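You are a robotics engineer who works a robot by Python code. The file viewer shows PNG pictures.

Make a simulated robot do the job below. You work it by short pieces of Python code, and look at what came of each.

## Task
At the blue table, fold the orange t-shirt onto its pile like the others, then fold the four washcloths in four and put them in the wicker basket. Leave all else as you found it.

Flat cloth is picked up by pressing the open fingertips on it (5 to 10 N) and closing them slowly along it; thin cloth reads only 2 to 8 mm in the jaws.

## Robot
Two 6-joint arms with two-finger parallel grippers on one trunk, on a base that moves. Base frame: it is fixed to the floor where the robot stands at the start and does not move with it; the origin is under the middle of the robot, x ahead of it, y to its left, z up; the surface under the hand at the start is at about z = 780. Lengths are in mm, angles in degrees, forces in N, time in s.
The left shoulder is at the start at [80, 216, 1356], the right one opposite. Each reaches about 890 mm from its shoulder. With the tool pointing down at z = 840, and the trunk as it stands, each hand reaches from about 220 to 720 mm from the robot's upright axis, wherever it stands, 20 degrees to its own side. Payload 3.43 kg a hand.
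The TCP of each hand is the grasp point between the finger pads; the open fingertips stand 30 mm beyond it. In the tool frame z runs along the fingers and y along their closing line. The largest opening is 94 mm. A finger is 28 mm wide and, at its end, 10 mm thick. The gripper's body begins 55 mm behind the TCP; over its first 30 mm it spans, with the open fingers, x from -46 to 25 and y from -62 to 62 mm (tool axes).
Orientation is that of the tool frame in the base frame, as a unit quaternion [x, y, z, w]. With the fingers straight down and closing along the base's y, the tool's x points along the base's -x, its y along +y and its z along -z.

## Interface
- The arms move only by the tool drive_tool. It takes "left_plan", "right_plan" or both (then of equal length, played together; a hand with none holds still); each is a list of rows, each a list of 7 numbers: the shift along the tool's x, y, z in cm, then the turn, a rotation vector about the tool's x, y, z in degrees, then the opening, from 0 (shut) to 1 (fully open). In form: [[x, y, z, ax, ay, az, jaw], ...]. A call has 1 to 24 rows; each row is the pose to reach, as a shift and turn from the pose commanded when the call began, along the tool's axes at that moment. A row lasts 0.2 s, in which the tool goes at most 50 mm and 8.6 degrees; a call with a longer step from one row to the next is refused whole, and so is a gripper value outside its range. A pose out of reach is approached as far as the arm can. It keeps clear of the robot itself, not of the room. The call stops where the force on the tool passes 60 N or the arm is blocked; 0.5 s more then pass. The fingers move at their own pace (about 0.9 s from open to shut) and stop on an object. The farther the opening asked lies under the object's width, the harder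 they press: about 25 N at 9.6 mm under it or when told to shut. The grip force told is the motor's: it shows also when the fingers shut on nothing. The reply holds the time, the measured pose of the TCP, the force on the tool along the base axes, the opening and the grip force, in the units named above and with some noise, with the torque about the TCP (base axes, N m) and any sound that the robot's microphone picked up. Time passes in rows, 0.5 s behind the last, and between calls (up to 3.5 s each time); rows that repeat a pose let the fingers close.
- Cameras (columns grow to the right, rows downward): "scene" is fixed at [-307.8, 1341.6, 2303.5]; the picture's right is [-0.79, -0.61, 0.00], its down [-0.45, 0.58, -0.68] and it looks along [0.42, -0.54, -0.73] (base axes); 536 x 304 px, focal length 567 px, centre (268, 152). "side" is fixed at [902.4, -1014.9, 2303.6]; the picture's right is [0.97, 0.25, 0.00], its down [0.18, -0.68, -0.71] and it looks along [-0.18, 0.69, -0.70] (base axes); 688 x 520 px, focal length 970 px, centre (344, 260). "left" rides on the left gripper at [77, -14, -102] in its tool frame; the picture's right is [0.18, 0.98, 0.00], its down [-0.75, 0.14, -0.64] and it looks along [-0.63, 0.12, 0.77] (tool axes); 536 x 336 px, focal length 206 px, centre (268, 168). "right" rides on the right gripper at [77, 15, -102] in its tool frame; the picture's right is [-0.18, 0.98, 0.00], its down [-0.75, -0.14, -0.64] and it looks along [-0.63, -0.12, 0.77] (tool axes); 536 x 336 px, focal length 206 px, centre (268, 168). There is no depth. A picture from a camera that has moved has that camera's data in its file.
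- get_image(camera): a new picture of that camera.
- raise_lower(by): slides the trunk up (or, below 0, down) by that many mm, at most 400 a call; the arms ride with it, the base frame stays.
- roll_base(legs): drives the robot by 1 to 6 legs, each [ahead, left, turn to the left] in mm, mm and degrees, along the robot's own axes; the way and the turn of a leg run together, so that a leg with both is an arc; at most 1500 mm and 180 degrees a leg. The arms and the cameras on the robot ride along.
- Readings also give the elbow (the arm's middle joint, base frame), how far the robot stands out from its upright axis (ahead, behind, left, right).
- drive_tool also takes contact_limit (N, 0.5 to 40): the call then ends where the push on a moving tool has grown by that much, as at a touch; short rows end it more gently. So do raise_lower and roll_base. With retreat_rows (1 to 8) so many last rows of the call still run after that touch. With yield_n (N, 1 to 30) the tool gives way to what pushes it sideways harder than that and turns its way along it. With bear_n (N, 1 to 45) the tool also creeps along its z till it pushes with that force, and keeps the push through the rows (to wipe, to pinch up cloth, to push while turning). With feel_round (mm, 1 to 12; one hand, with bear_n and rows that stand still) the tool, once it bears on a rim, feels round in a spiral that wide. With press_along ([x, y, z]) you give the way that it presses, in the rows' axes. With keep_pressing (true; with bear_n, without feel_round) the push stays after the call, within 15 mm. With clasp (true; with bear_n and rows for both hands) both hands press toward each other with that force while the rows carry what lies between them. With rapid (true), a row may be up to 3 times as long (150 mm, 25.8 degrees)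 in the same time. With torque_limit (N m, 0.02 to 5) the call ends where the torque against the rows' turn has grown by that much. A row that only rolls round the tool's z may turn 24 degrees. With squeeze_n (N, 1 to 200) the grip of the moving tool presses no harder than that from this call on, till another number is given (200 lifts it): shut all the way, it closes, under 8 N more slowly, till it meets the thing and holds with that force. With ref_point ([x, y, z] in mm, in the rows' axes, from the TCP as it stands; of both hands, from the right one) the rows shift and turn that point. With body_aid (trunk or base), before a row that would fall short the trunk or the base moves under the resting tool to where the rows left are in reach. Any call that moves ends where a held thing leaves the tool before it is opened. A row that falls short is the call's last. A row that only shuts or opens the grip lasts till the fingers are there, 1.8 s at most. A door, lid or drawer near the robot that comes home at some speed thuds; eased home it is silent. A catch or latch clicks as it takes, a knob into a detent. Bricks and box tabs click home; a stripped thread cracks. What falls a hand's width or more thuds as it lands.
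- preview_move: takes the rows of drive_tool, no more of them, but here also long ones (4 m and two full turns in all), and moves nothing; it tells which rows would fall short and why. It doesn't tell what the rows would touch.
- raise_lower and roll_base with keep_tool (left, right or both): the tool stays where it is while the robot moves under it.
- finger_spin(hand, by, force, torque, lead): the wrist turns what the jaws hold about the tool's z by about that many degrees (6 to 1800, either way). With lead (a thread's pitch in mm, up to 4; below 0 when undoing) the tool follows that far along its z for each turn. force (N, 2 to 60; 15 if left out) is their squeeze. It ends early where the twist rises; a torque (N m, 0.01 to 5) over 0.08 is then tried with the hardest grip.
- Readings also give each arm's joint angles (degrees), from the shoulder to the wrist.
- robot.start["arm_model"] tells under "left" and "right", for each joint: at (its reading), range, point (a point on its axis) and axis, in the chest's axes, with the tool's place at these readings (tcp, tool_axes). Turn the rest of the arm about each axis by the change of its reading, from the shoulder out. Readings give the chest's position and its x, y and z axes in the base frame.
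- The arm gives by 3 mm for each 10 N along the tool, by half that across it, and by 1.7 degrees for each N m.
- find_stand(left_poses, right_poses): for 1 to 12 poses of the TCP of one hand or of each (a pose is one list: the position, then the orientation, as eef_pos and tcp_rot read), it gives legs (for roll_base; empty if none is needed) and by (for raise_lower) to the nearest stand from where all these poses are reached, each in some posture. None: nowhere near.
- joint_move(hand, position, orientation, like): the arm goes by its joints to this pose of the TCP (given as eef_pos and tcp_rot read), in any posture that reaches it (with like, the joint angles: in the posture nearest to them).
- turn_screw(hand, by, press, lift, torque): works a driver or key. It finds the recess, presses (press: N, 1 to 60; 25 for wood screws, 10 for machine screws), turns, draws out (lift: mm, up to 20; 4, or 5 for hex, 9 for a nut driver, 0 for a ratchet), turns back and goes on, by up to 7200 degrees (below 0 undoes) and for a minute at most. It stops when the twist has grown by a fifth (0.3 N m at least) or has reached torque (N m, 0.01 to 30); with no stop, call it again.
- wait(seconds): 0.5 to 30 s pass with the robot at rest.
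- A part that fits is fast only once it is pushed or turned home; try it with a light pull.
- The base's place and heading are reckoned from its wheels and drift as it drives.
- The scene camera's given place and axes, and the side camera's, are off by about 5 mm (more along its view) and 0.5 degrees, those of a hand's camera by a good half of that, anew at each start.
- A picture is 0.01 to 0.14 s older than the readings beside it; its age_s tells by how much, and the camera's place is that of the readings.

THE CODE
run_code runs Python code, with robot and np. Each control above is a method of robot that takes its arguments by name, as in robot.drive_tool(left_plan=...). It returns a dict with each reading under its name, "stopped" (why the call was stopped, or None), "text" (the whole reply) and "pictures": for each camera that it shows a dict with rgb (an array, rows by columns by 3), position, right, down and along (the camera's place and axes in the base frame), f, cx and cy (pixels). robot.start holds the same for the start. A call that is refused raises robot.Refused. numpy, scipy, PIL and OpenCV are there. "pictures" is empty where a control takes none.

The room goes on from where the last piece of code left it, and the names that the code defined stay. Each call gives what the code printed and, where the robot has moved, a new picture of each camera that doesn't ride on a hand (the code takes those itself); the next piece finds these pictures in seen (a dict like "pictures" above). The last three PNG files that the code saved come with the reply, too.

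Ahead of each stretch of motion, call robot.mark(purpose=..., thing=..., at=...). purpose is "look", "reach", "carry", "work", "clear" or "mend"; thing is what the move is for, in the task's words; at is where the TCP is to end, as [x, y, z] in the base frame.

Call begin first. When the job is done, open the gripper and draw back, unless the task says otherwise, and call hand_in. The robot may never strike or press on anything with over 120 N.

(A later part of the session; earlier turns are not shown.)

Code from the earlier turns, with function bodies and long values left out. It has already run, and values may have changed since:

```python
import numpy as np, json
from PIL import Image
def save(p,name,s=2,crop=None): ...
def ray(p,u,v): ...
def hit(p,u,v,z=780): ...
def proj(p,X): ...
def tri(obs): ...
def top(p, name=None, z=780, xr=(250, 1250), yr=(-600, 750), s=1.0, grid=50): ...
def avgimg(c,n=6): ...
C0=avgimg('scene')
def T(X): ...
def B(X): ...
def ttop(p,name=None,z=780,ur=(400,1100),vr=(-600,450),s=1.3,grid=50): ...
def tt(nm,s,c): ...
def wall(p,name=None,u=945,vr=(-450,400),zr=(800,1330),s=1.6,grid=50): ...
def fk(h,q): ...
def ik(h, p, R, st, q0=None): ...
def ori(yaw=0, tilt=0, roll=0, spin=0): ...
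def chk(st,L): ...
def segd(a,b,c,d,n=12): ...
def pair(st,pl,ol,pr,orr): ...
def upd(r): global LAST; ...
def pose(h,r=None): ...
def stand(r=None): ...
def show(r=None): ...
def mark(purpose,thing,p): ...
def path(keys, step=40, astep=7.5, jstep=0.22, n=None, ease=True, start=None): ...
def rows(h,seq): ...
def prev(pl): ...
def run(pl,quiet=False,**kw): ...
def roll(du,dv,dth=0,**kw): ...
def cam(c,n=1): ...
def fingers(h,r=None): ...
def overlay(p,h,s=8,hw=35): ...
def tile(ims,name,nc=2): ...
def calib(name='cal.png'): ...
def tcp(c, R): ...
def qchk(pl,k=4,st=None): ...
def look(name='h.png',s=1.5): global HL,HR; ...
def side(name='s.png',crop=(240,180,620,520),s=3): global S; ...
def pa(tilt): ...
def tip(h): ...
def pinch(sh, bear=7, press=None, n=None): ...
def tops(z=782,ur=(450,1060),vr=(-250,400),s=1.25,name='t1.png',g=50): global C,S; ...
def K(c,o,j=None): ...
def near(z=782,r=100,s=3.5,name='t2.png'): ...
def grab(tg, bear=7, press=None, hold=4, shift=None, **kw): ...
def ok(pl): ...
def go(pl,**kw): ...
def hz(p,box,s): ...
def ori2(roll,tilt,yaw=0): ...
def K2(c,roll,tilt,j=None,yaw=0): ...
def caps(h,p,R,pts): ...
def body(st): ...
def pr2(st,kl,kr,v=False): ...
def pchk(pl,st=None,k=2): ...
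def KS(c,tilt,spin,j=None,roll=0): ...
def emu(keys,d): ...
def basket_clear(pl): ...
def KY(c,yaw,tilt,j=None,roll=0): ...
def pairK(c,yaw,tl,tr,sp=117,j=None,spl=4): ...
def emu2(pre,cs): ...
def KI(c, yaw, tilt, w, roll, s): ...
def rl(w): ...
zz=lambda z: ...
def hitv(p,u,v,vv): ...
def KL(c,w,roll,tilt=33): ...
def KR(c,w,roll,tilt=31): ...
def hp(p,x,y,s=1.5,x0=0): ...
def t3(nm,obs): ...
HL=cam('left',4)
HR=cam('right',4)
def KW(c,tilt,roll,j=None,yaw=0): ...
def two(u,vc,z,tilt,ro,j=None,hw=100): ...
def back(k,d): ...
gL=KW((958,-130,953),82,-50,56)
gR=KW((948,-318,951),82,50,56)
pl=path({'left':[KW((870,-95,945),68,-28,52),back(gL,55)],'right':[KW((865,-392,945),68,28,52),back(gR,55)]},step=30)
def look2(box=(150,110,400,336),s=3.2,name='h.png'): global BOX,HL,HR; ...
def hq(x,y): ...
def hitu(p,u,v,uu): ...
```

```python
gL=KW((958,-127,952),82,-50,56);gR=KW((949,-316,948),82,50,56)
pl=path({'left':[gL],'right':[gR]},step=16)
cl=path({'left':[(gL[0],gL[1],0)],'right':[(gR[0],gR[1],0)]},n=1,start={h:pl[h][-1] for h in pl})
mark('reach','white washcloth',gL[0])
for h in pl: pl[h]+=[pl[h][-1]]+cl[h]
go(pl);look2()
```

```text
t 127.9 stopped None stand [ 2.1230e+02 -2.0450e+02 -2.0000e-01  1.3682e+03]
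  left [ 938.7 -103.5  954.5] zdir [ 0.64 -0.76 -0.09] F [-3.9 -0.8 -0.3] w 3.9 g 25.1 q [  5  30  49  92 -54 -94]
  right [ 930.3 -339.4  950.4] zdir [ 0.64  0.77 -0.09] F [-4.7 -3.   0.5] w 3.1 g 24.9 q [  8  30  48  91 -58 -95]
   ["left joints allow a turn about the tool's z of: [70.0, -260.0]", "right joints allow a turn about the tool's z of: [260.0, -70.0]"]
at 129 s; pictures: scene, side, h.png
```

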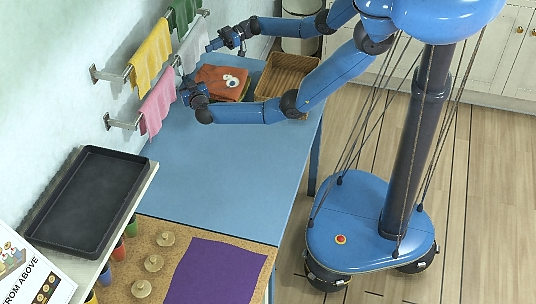

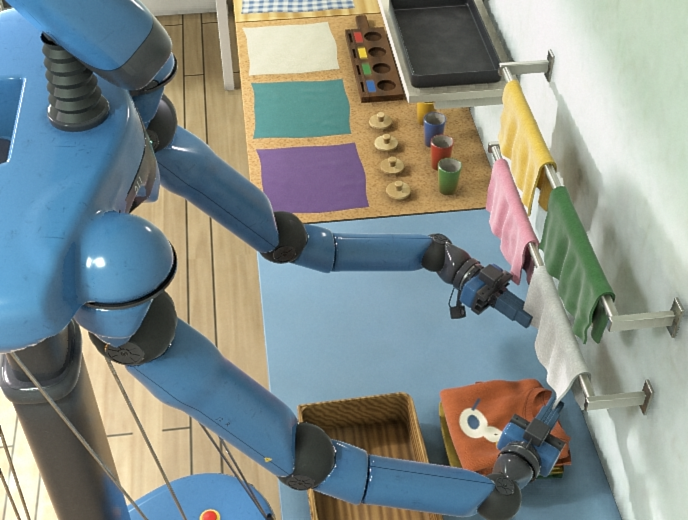

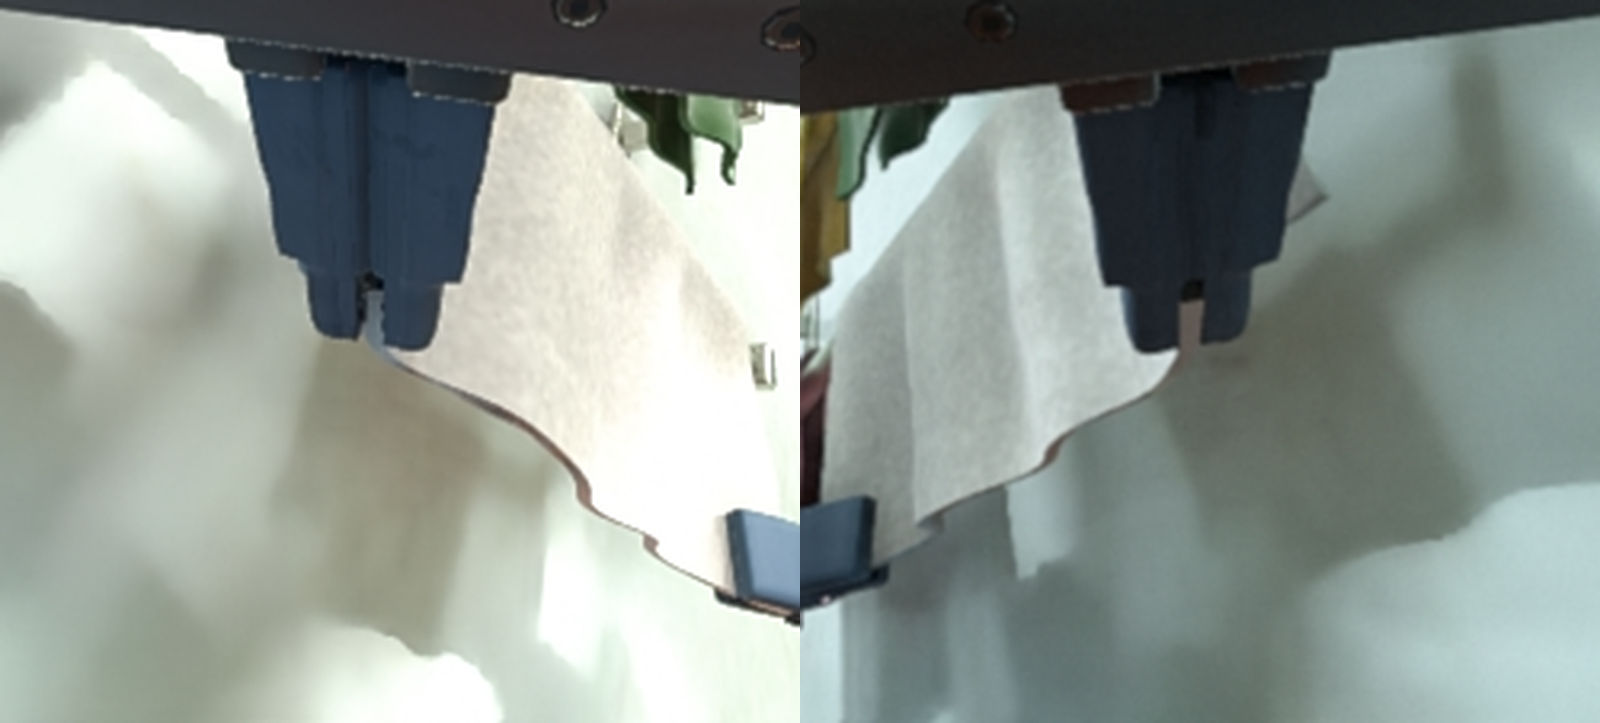

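```python
def twop(seq,**kw):
    ks=[two(*s[:5],j=(s[6] if len(s)>6 else None),hw=s[5]) for s in seq]
    return path({'left':[k[0] for k in ks],'right':[k[1] for k in ks]},**kw)
pl=twop([(910,-222,972,78,50,97),(858,-222,1040,68,50,100),(825,-222,1112,60,50,102),(755,-218,1138,55,50,103),(700,-205,1135,52,50,103)],step=30)
mark('carry','white washcloth',pl['left'][-1][0])
go(pl);look();side(crop=(300,200,688,520),s=3)
```

```text
t 132.9 stopped None stand [ 2.1230e+02 -2.0450e+02 -2.0000e-01  1.3682e+03]
  left [ 685.1  -78.8 1147.4] zdir [ 0.5  -0.77 -0.4 ] F [-2.6 -2.1 -1.1] w 3.6 g 25.1 q [ 13   4 136  60 -96  -6]
  right [ 683.1 -330.7 1146.2] zdir [ 0.51  0.76 -0.4 ] F [-1.8 -3.3 -0.2] w 2.8 g 25.3 q [ 13   4 136  60 -96  -7]
   ["left joints allow a turn about the tool's z of: [160.0, -170.0]", "right joints allow a turn about the tool's z of: [170.0, -160.0]"]
at 134 s; pictures: scene, side, h.png, s.png
```

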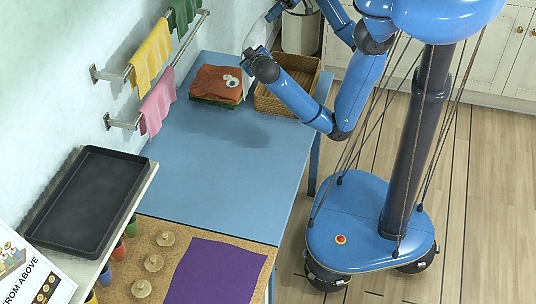

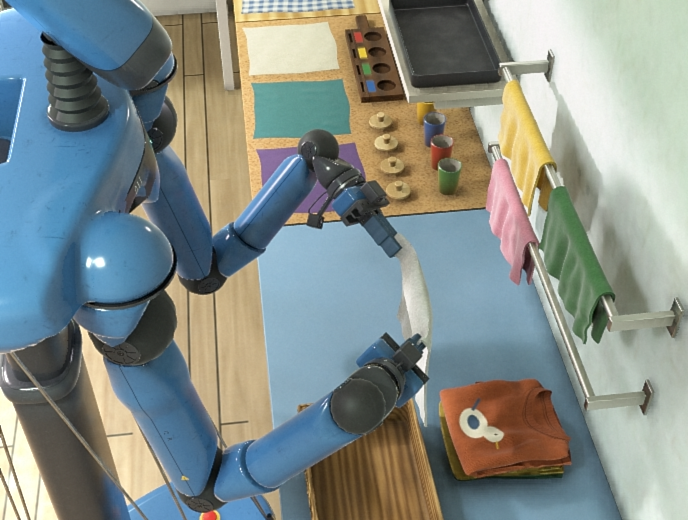

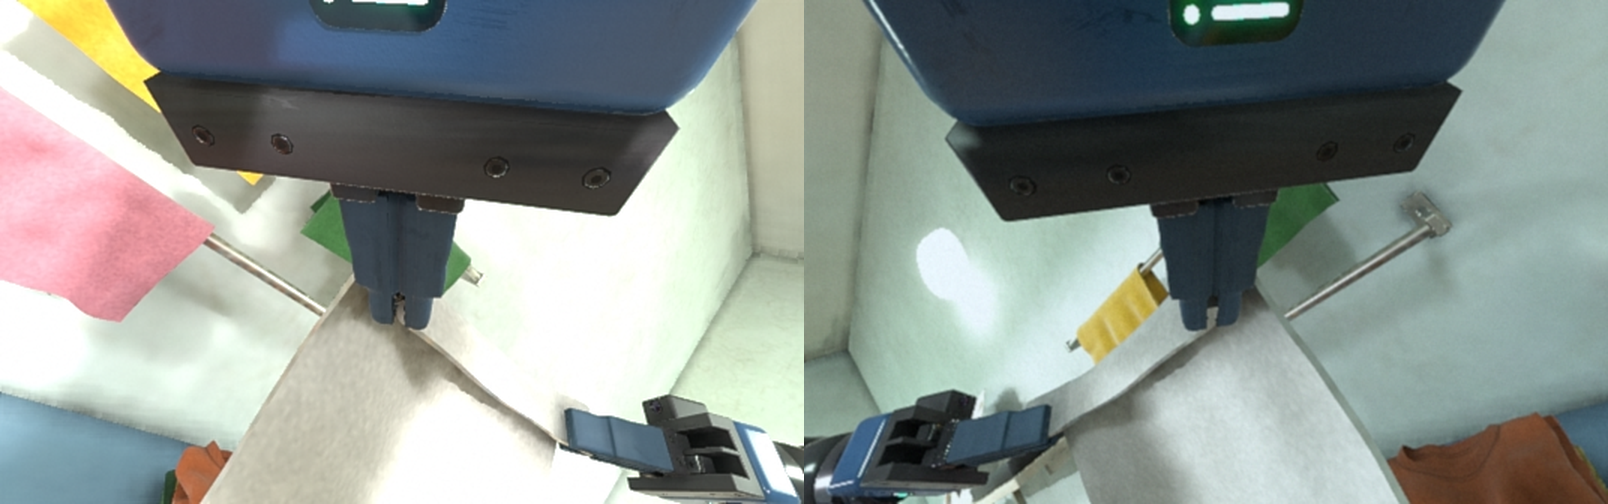

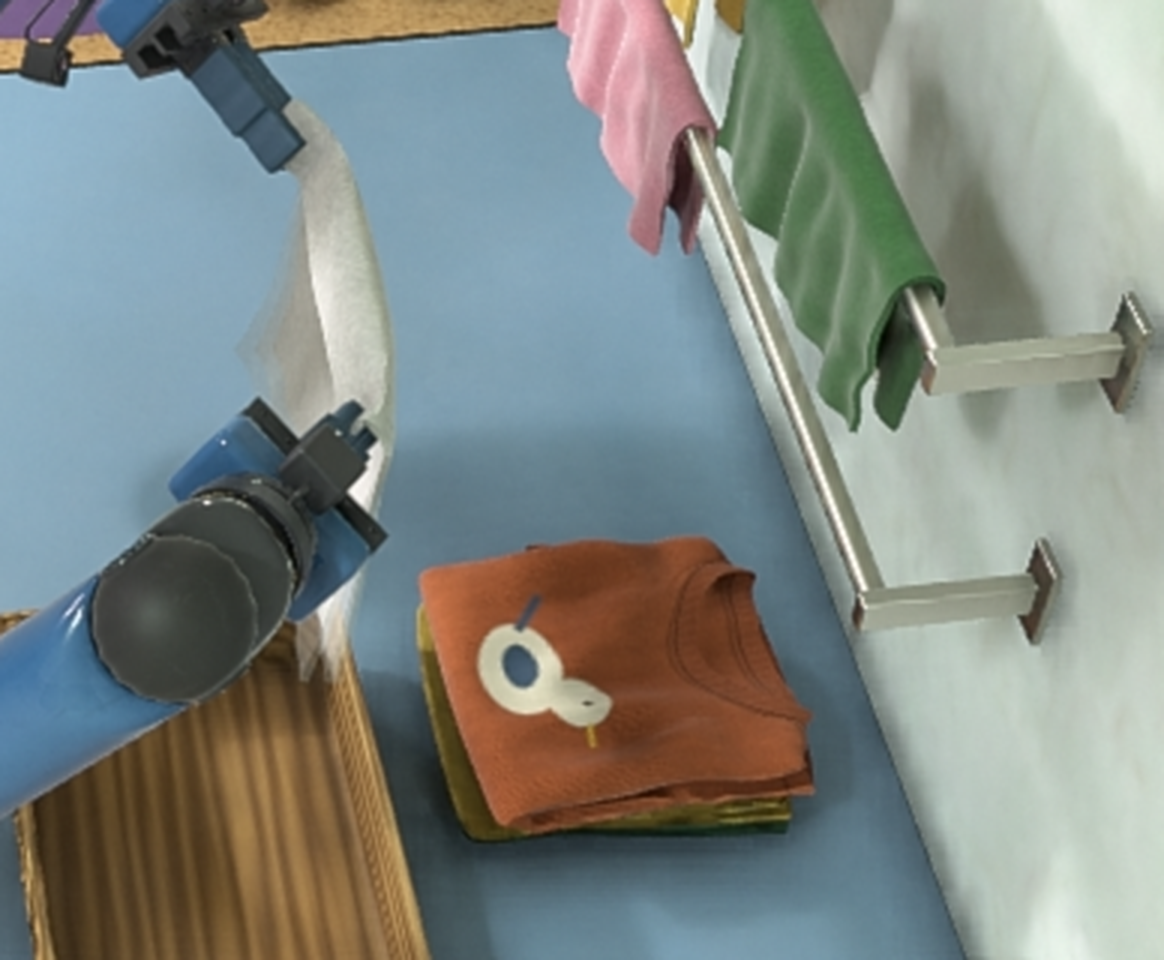

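```python
mark('carry','white washcloth',(685,71,1147))
roll(3,150)
pl=twop([(650,20,1085,42,50,104),(630,70,1030,35,50,105),(652,70,985,30,50,105),(715,70,930,22,50,105),(765,70,890,14,50,105)],step=28)
pchk(pl,k=4);prev(pl)
```

```text
t 136.3 stopped None stand [ 2.1430e+02 -5.1200e+01 -4.0000e-01  1.3681e+03]
  left [ 687.7   73.  1147.5] zdir [ 0.5  -0.77 -0.39] F [-2.8 -1.1 -0.5] w 3.6 g 25.4 q [ 13   4 136  60 -96  -6]
  right [ 685.  -179.1 1146.7] zdir [ 0.51  0.76 -0.4 ] F [-0.8 -3.   1.1] w 2.8 g 25.0 q [ 13   4 136  60 -96  -7]
0 [ 676.   88. 1140.] [ 674. -165. 1140.] {'e': (0, 0), 'd': (189, 6, 6), 'body': 113, 'ql': [17, 3, 136, 62, -98, -6], 'qr': [10, 2, 137, 58, -95, -5]}
4 [ 635.  152. 1095.] [ 635. -102. 1095.] {'e': (0, 0), 'd': (191, 6, 6), 'body': 109, 'ql': [30, -1, 133, 69, -110, -10], 'qr': [-2, -6, 139, 49, -90, 2]}
8 [ 636.  198. 1011.] [ 636.  -58. 1011.] {'e': (0, 0), 'd': (193, 6, 6), 'body': 108, 'ql': [36, 0, 119, 64, -114, -19], 'qr': [-11, -8, 127, 44, -81, 5]}
12 [711. 198. 945.] [711. -58. 945.] {'e': (0, 0), 'd': (193, 6, 6), 'body': 96, 'ql': [28, 10, 96, 56, -108, -20], 'qr': [-8, 4, 104, 47, -81, 2]}
15 [760. 198. 909.] [760. -58. 909.] {'e': (0, 0), 'd': (193, 6, 6), 'body': 111, 'ql': [24, 19, 77, 52, -104, -21], 'qr': [-7, 13, 86, 49, -82, 1]}
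N 16 left hand would fall short: row 8 (row 8: joint 5 at its end (1 is at the shoulder); short by 11.0 mm and 2.0 degrees; another posture of the arm reaches the last pose; with body_aid the robot looks for a place from which the rows are in reach)
at 137 s; pictures: scene, side
```

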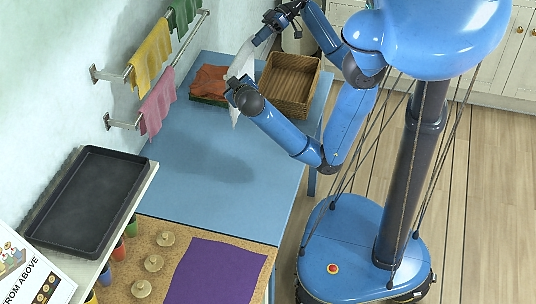

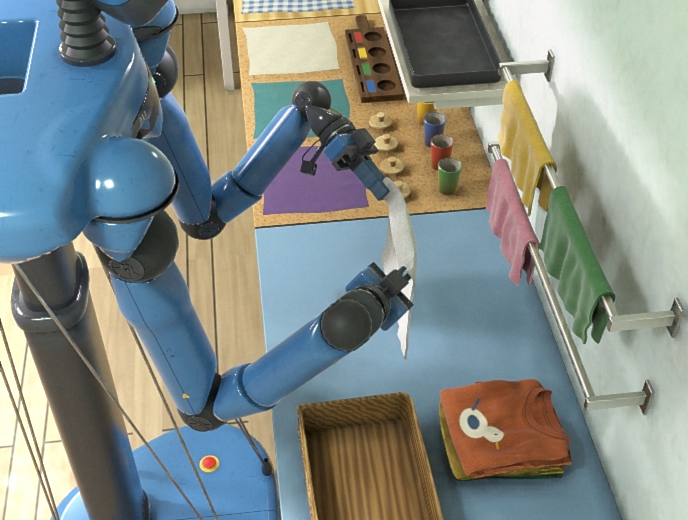

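```python
S=cam('side');C=cam('scene')
tile([Image.fromarray(S['rgb']).crop((350,170,450,380)).resize((400,840),Image.BICUBIC),Image.fromarray(C['rgb']).crop((200,30,290,140)).resize((684,836),Image.BICUBIC)],'a.png')
print(tip('left'),tip('right'),hitv(S,405,358,-178).round(),hitv(C,234,128,72).round())
pl=twop([(660,20,1085,46,48,104),(640,70,1030,41,46,105),(660,70,985,34,46,105),(718,70,932,24,48,105),(768,70,890,14,50,105)],step=28)
prev(pl)
```

```text
[ 694.11289083   49.95062018 1124.64423121] [ 691.77515382 -156.25604923 1123.73449628] [ 710. -178.  943.] [704.  72. 951.]
N 15 every row is in reach
at 138 s; pictures: scene, side, a.png
```

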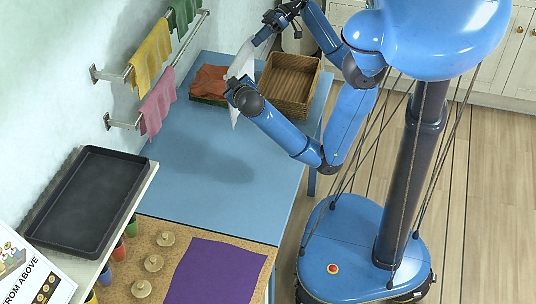

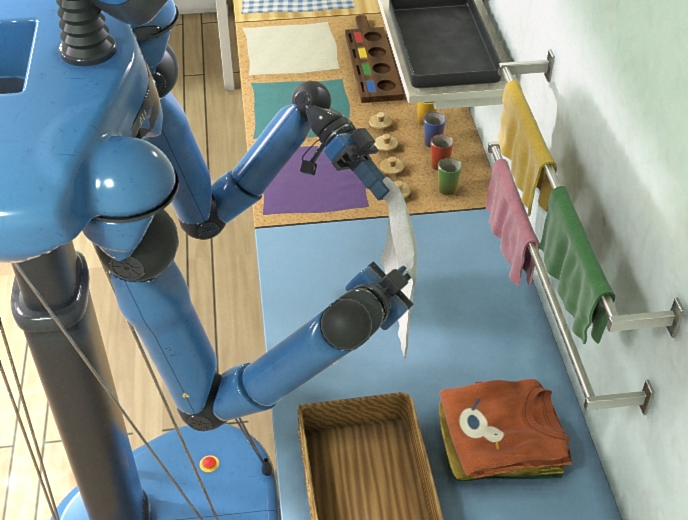

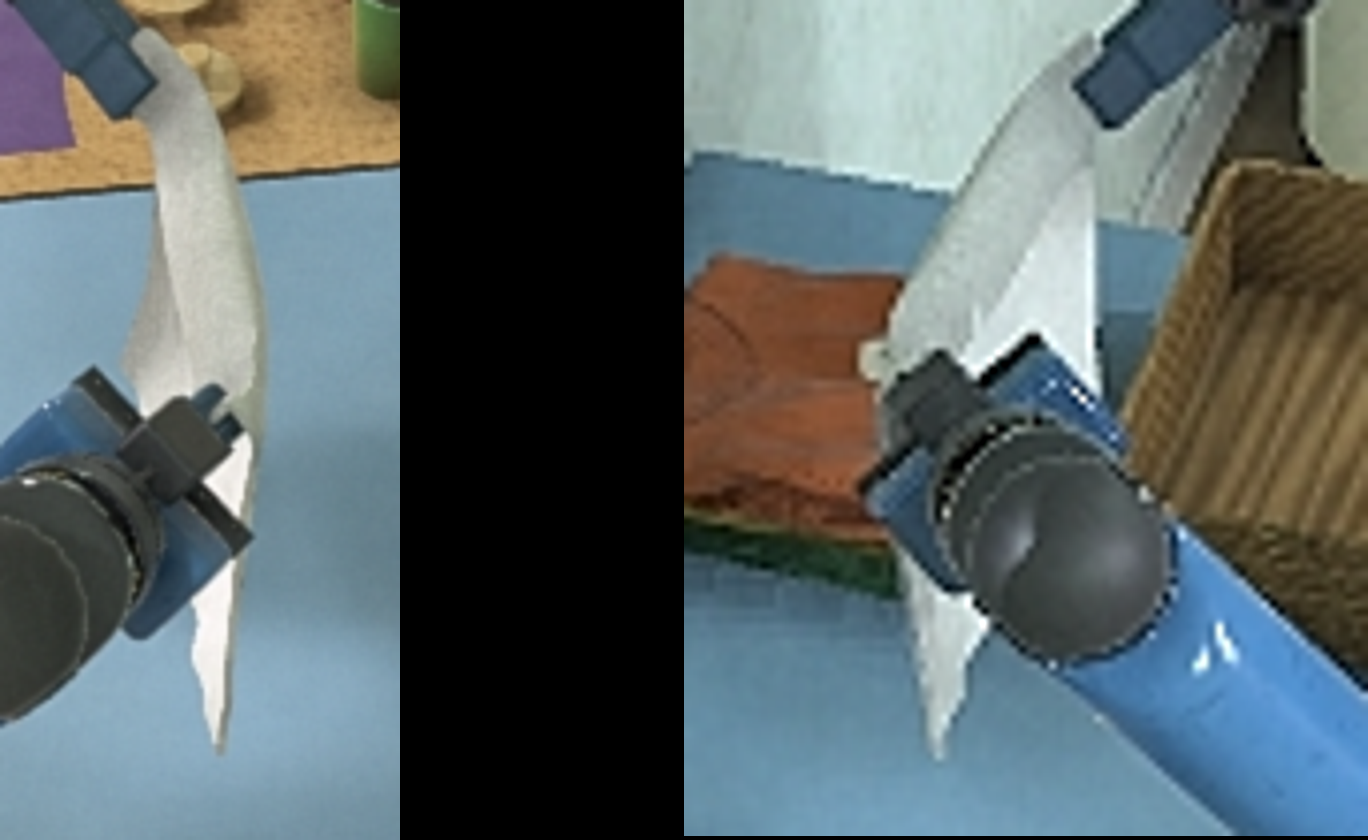

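```python
mark('work','white washcloth',pl['left'][-1][0])
go(pl);look();tops(783,ur=(540,900),vr=(-150,290),s=1.8,g=20)
```

```text
t 141.5 stopped None stand [ 2.1550e+02 -5.2200e+01 -4.0000e-01  1.3681e+03]
  left [764.2 196.8 908.1] zdir [ 0.15 -0.76 -0.63] F [-1.6 -3.2 -1.4] w 3.9 g 24.5 q [  24   20   76   52 -104  -21]
  right [763.7 -59.  907.9] zdir [ 0.15  0.77 -0.62] F [-1.   1.   1.8] w 2.8 g 25.1 q [ -7  14  85  49 -82   0]
   ["left joints allow a turn about the tool's z of: [150.0, -190.0]", "right joints allow a turn about the tool's z of: [170.0, -170.0]"]
at 142 s; pictures: scene, side, h.png, t1.png
```

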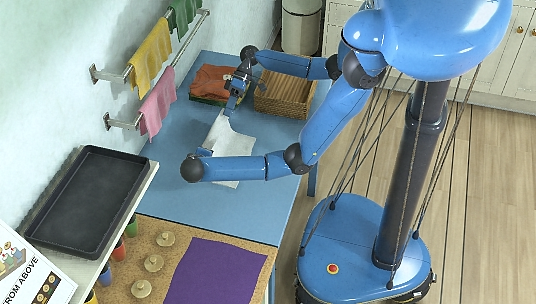

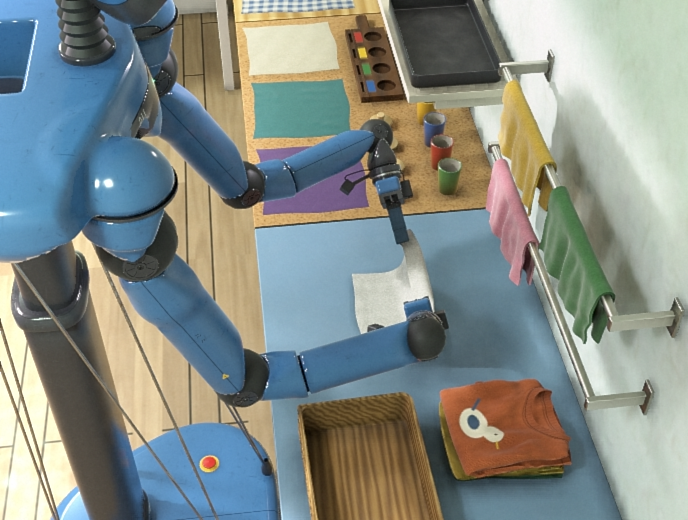

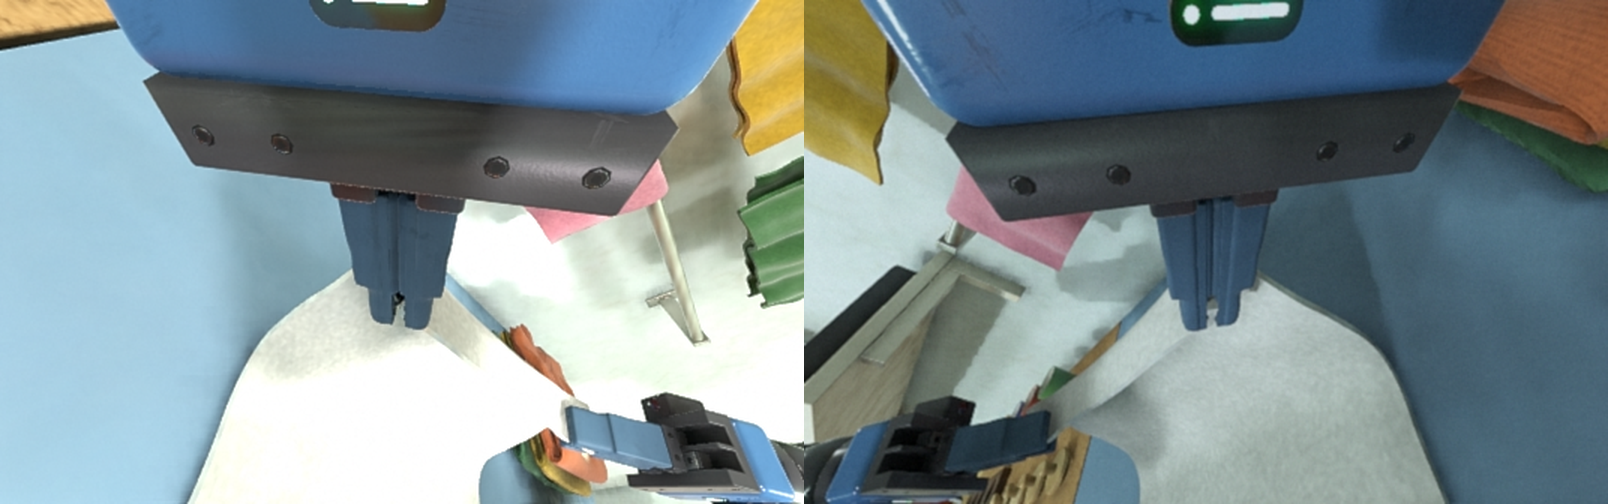

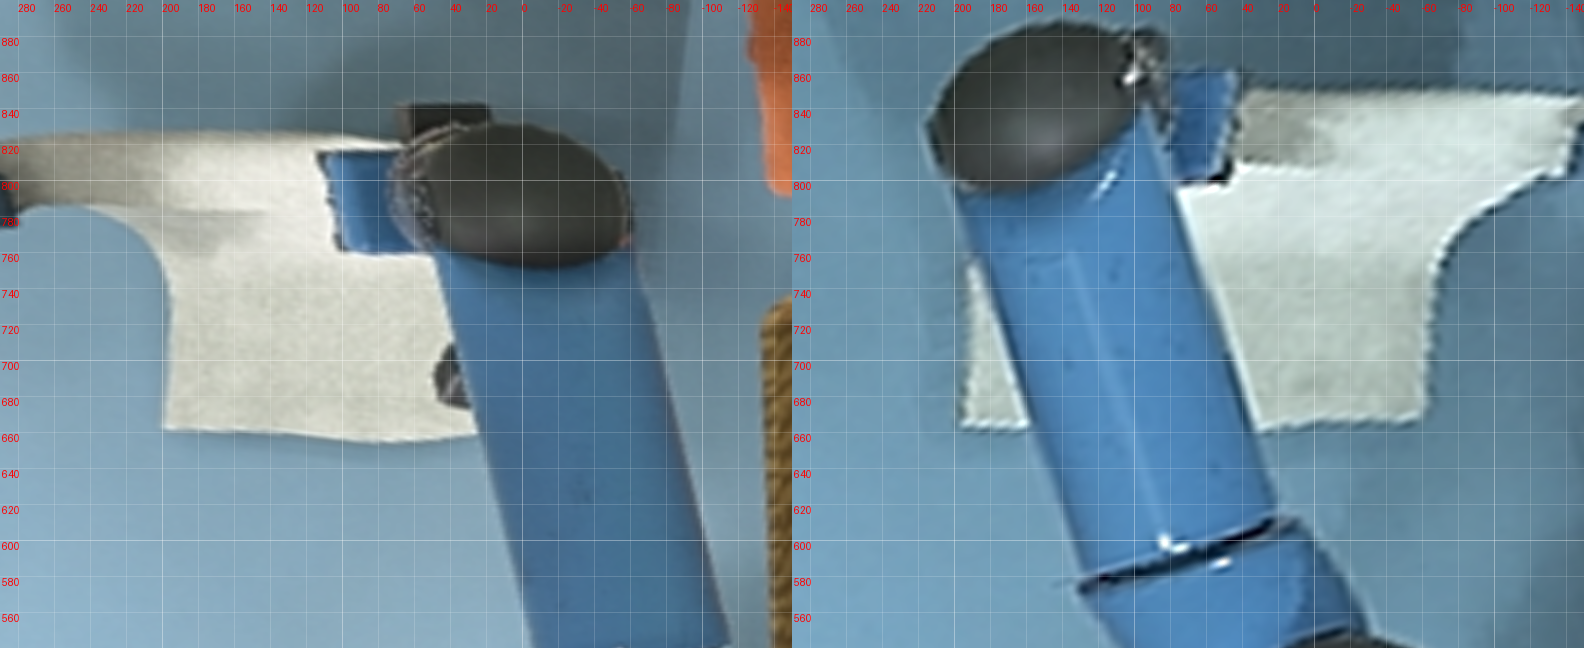

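```python
pl=twop([(738,70,880,11,50,106),(697,70,843,8,51,107),(675,70,801,5,52,108)],step=22)
mark('work','white washcloth',pl['left'][-1][0])
go(pl);look();tops(788,ur=(540,900),vr=(-150,290),s=1.8,g=20)
```

```text
t 143.6 stopped None stand [ 2.1420e+02 -5.2400e+01 -4.0000e-01  1.3681e+03]
  left [672.3 201.  819.2] zdir [ 0.06 -0.79 -0.61] F [-3.  -6.6 -0.3] w 3.9 g 25.1 q [  29   11   72   48 -105  -28]
  right [672.9 -60.1 820.5] zdir [ 0.05  0.79 -0.61] F [-1.8  3.9  1.2] w 2.8 g 25.3 q [ -8   4  82  52 -79  -3]
   ["left joints allow a turn about the tool's z of: [140.0, -200.0]", "right joints allow a turn about the tool's z of: [170.0, -170.0]"]
at 144 s; pictures: scene, side, h.png, t1.png
```

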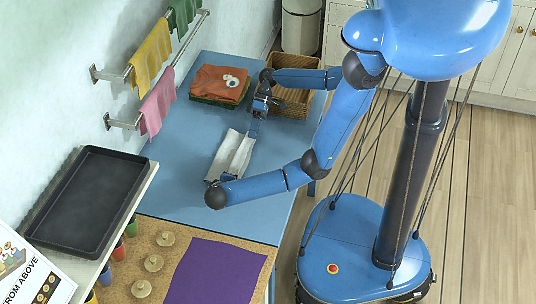

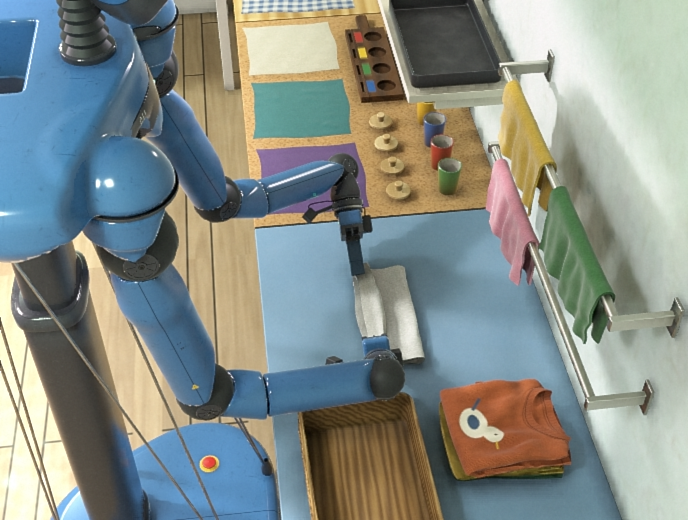

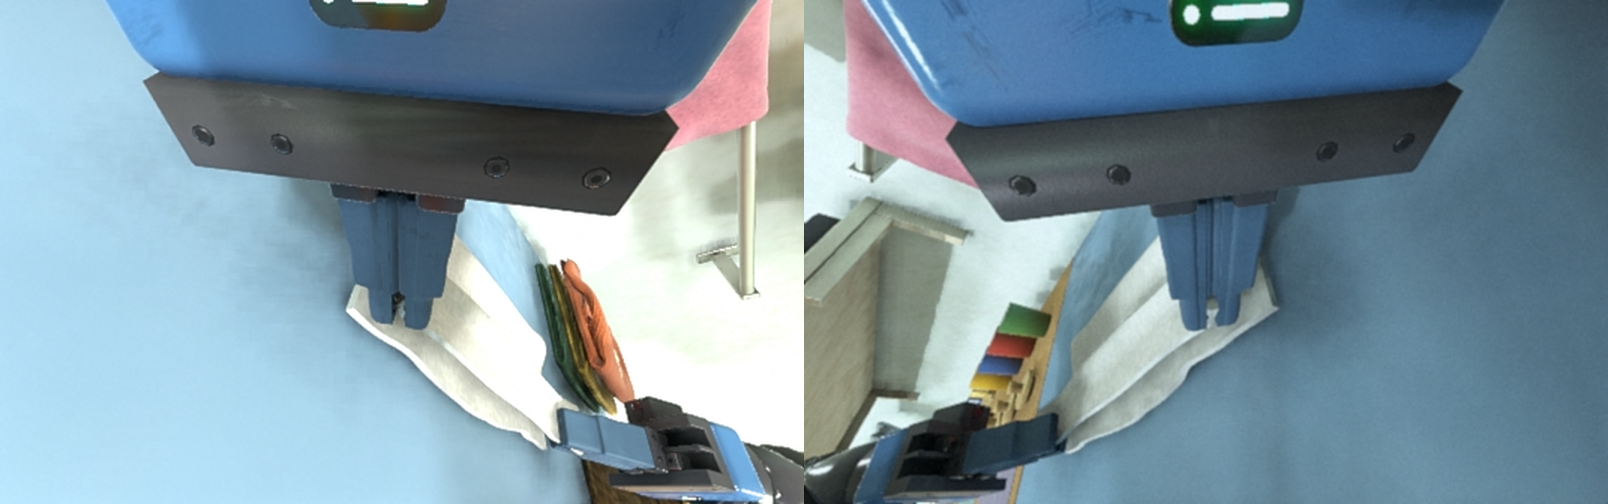

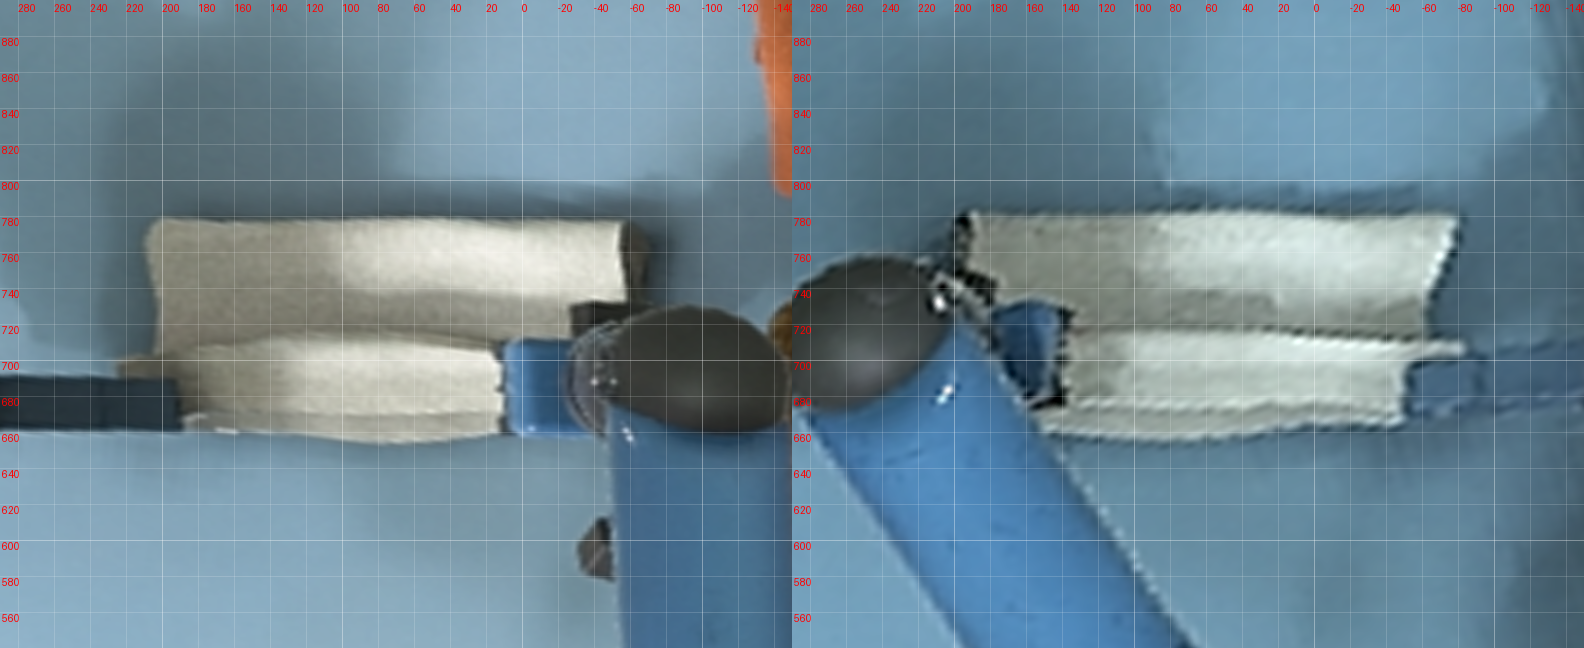

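```python
def rel(u,vc,z,hw,tilt=5,ro=52,w=24):
    out={}
    for h,s in (('left',1),('right',-1)):
        R=ori(0,tilt,-s*ro);up=-s*R[:,1]
        c=np.array([u,vc+s*hw,z]);p=c-R[:,2]*30
        R2=ori(0,tilt+4,-s*(ro-6))
        out[h]=[(p,R,0),(p+up*(w-4)/2,R,w),(p+up*(w-4)/2+[0,s*30,10],R,w),(p+[0,s*55,55],R2,w+8)]
    return out
pl=path(rel(675,70,800,104),step=16,jstep=0.1)
print(basket_clear(pl))
mark('clear','white washcloth',pl['left'][-1][0])
assert basket_clear(pl)>8
go(pl);look();tops(788,ur=(540,900),vr=(-150,290),s=1.8,g=20);side(crop=(320,240,460,390),s=6)
```

```text
0.0
Traceback (most recent call last):
  File "code73", line 13, in <module>
    assert basket_clear(pl)>8
           ^^^^^^^^^^^^^^^^^^
AssertionError
at 144 s; pictures: none, as the robot has not moved
```

```python
def rel(u,vc,z,hw,tilt=5,ro=52,w=24):
    out={}
    for h,s in (('left',1),('right',-1)):
        R=ori(0,tilt,-s*ro);up=-s*R[:,1]
        c=np.array([u,vc+s*hw,z]);p=c-R[:,2]*30;c2=c+up*(w-4)/2
        out[h]=[(p,R,0),(p+up*(w-4)/2,R,w),KW(c2+[0,s*26,14],tilt+2,-s*(ro-8),w),KW(c2+[0,s*42,48],tilt+6,-s*(ro-22),w+8)]
    return out
pl=path(rel(675,70,800,104),step=16,jstep=0.1)
print([round(basket_clear({'right':[s]})) for s in pl['right']])
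mark('clear','white washcloth',pl['left'][-1][0])
assert basket_clear(pl)>8
go(pl);look();tops(788,ur=(540,900),vr=(-150,290),s=1.8,g=20);side(crop=(320,240,460,390),s=6)
```

```text
[10, 13, 16, 16, 15, 27, 37, 46]
t 145.7 stopped None stand [ 2.1440e+02 -5.2300e+01 -4.0000e-01  1.3681e+03]
  left [670.2 225.6 882. ] zdir [ 0.17 -0.49 -0.85] F [-1.8 -1.3 -1. ] w 32.5 g 0.1 q [  26    4  102   33 -106  -20]
  right [668.9 -86.1 881.2] zdir [ 0.17  0.5  -0.85] F [-1.1 -0.5  1.3] w 31.9 g 0.2 q [-14   0 106  26 -88  14]
   ["left joints allow a turn about the tool's z of: [150.0, -190.0]", "right joints allow a turn about the tool's z of: [150.0, -180.0]"]
at 146 s; pictures: scene, side, h.png, t1.png, s.png
```

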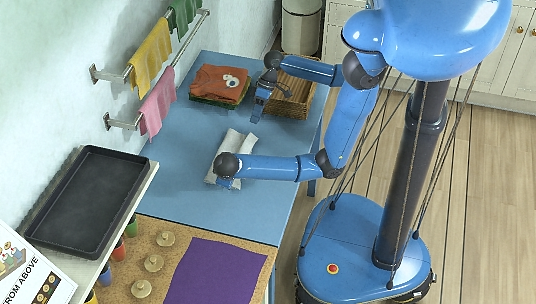

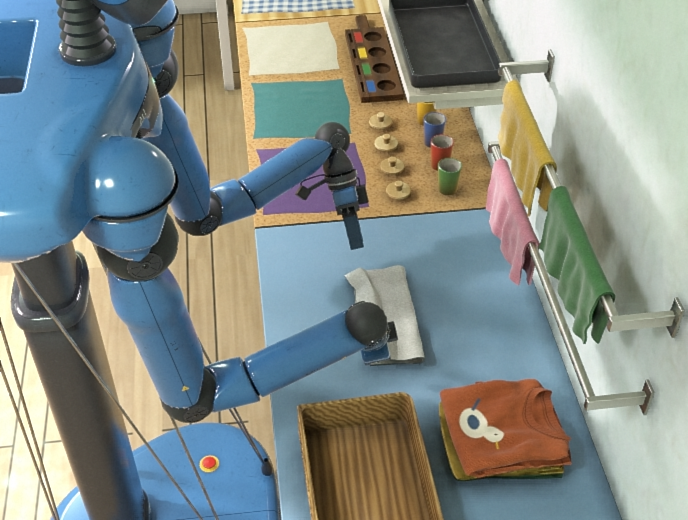

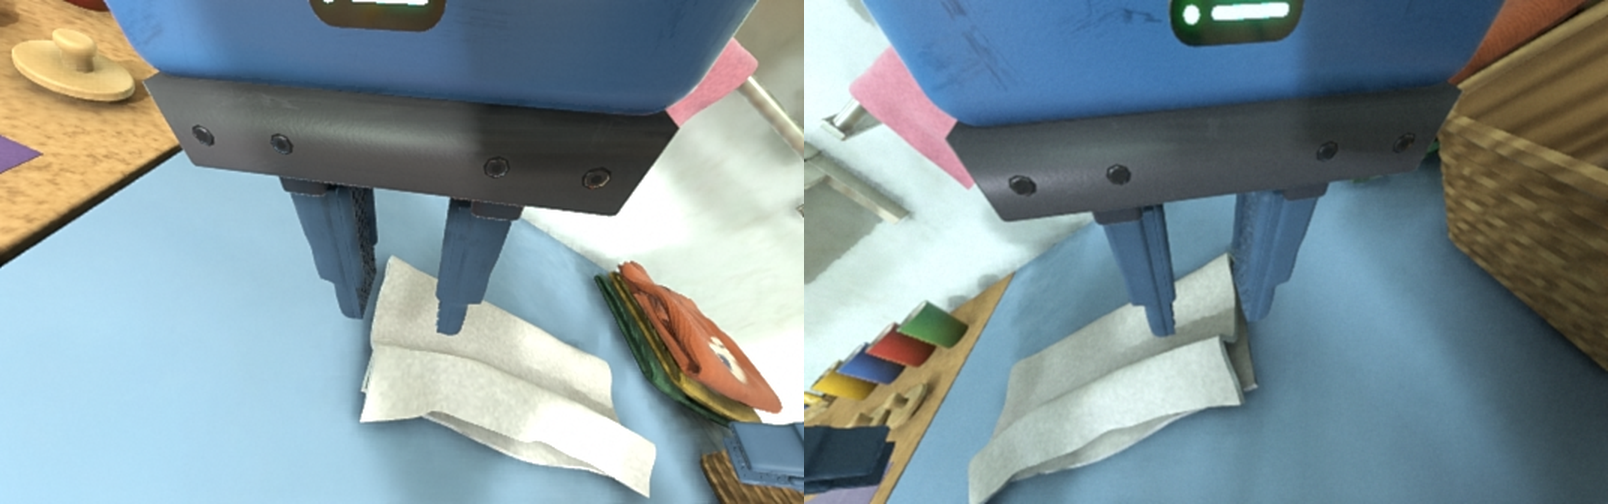

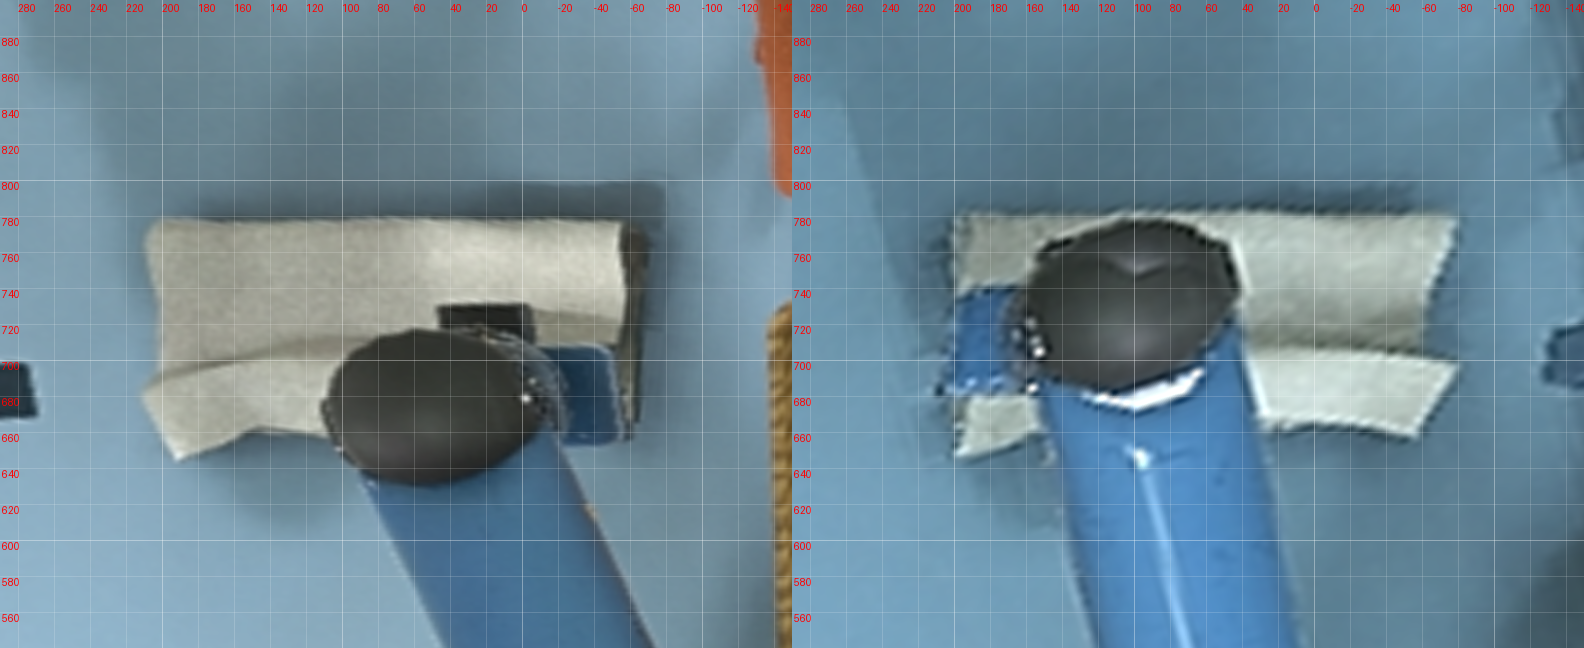

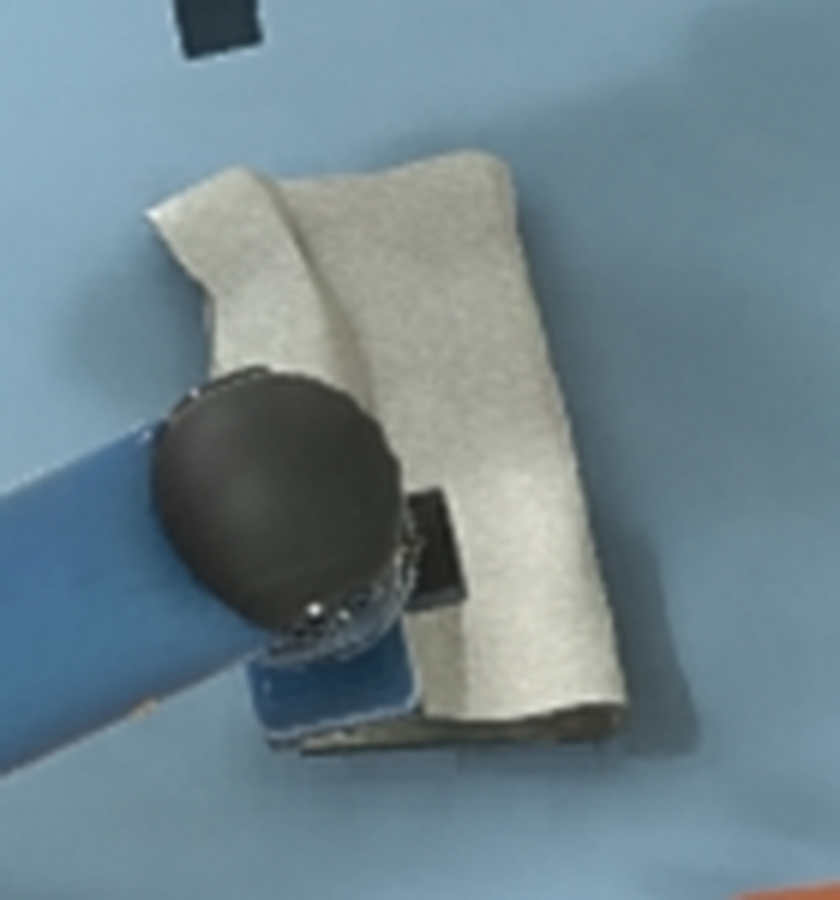

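```python
pl=path({'left':[KW((703,150,832),4,-12),KW((706,128,794),0,-8),KW((700,165,792),0,-7),KW((690,215,792),0,-6),KW((700,235,830),4,-6)],
         'right':[KW((703,-10,832),4,12),KW((706,12,794),0,8),KW((703,-25,792),0,7),KW((698,-75,792),0,6),KW((700,-90,830),4,6)]},step=18)
print(basket_clear(pl))
mark('work','white washcloth',pl['left'][-1][0])
go(pl);look();tops(788,ur=(540,900),vr=(-150,290),s=1.8,g=20);side(crop=(320,240,460,390),s=6)
```

```text
51.408556846651564
t 149.5 stopped None stand [ 2.1470e+02 -5.2300e+01 -4.0000e-01  1.3681e+03]
  left [697.9 238.4 859.5] zdir [ 0.07 -0.11 -0.99] F [-2.3 -0.7  0.7] w 32.5 g 0.1 q [  14    8   98    7 -103  -13]
  right [697.8 -92.8 859.7] zdir [ 0.06  0.1  -0.99] F [0.7 1.5 2.5] w 31.9 g 0.1 q [-22  11  94   4 -99  22]
   ["left joints allow a turn about the tool's z of: [160.0, -180.0]", "right joints allow a turn about the tool's z of: [150.0, -190.0]"]
at 150 s; pictures: scene, side, h.png, t1.png, s.png
```

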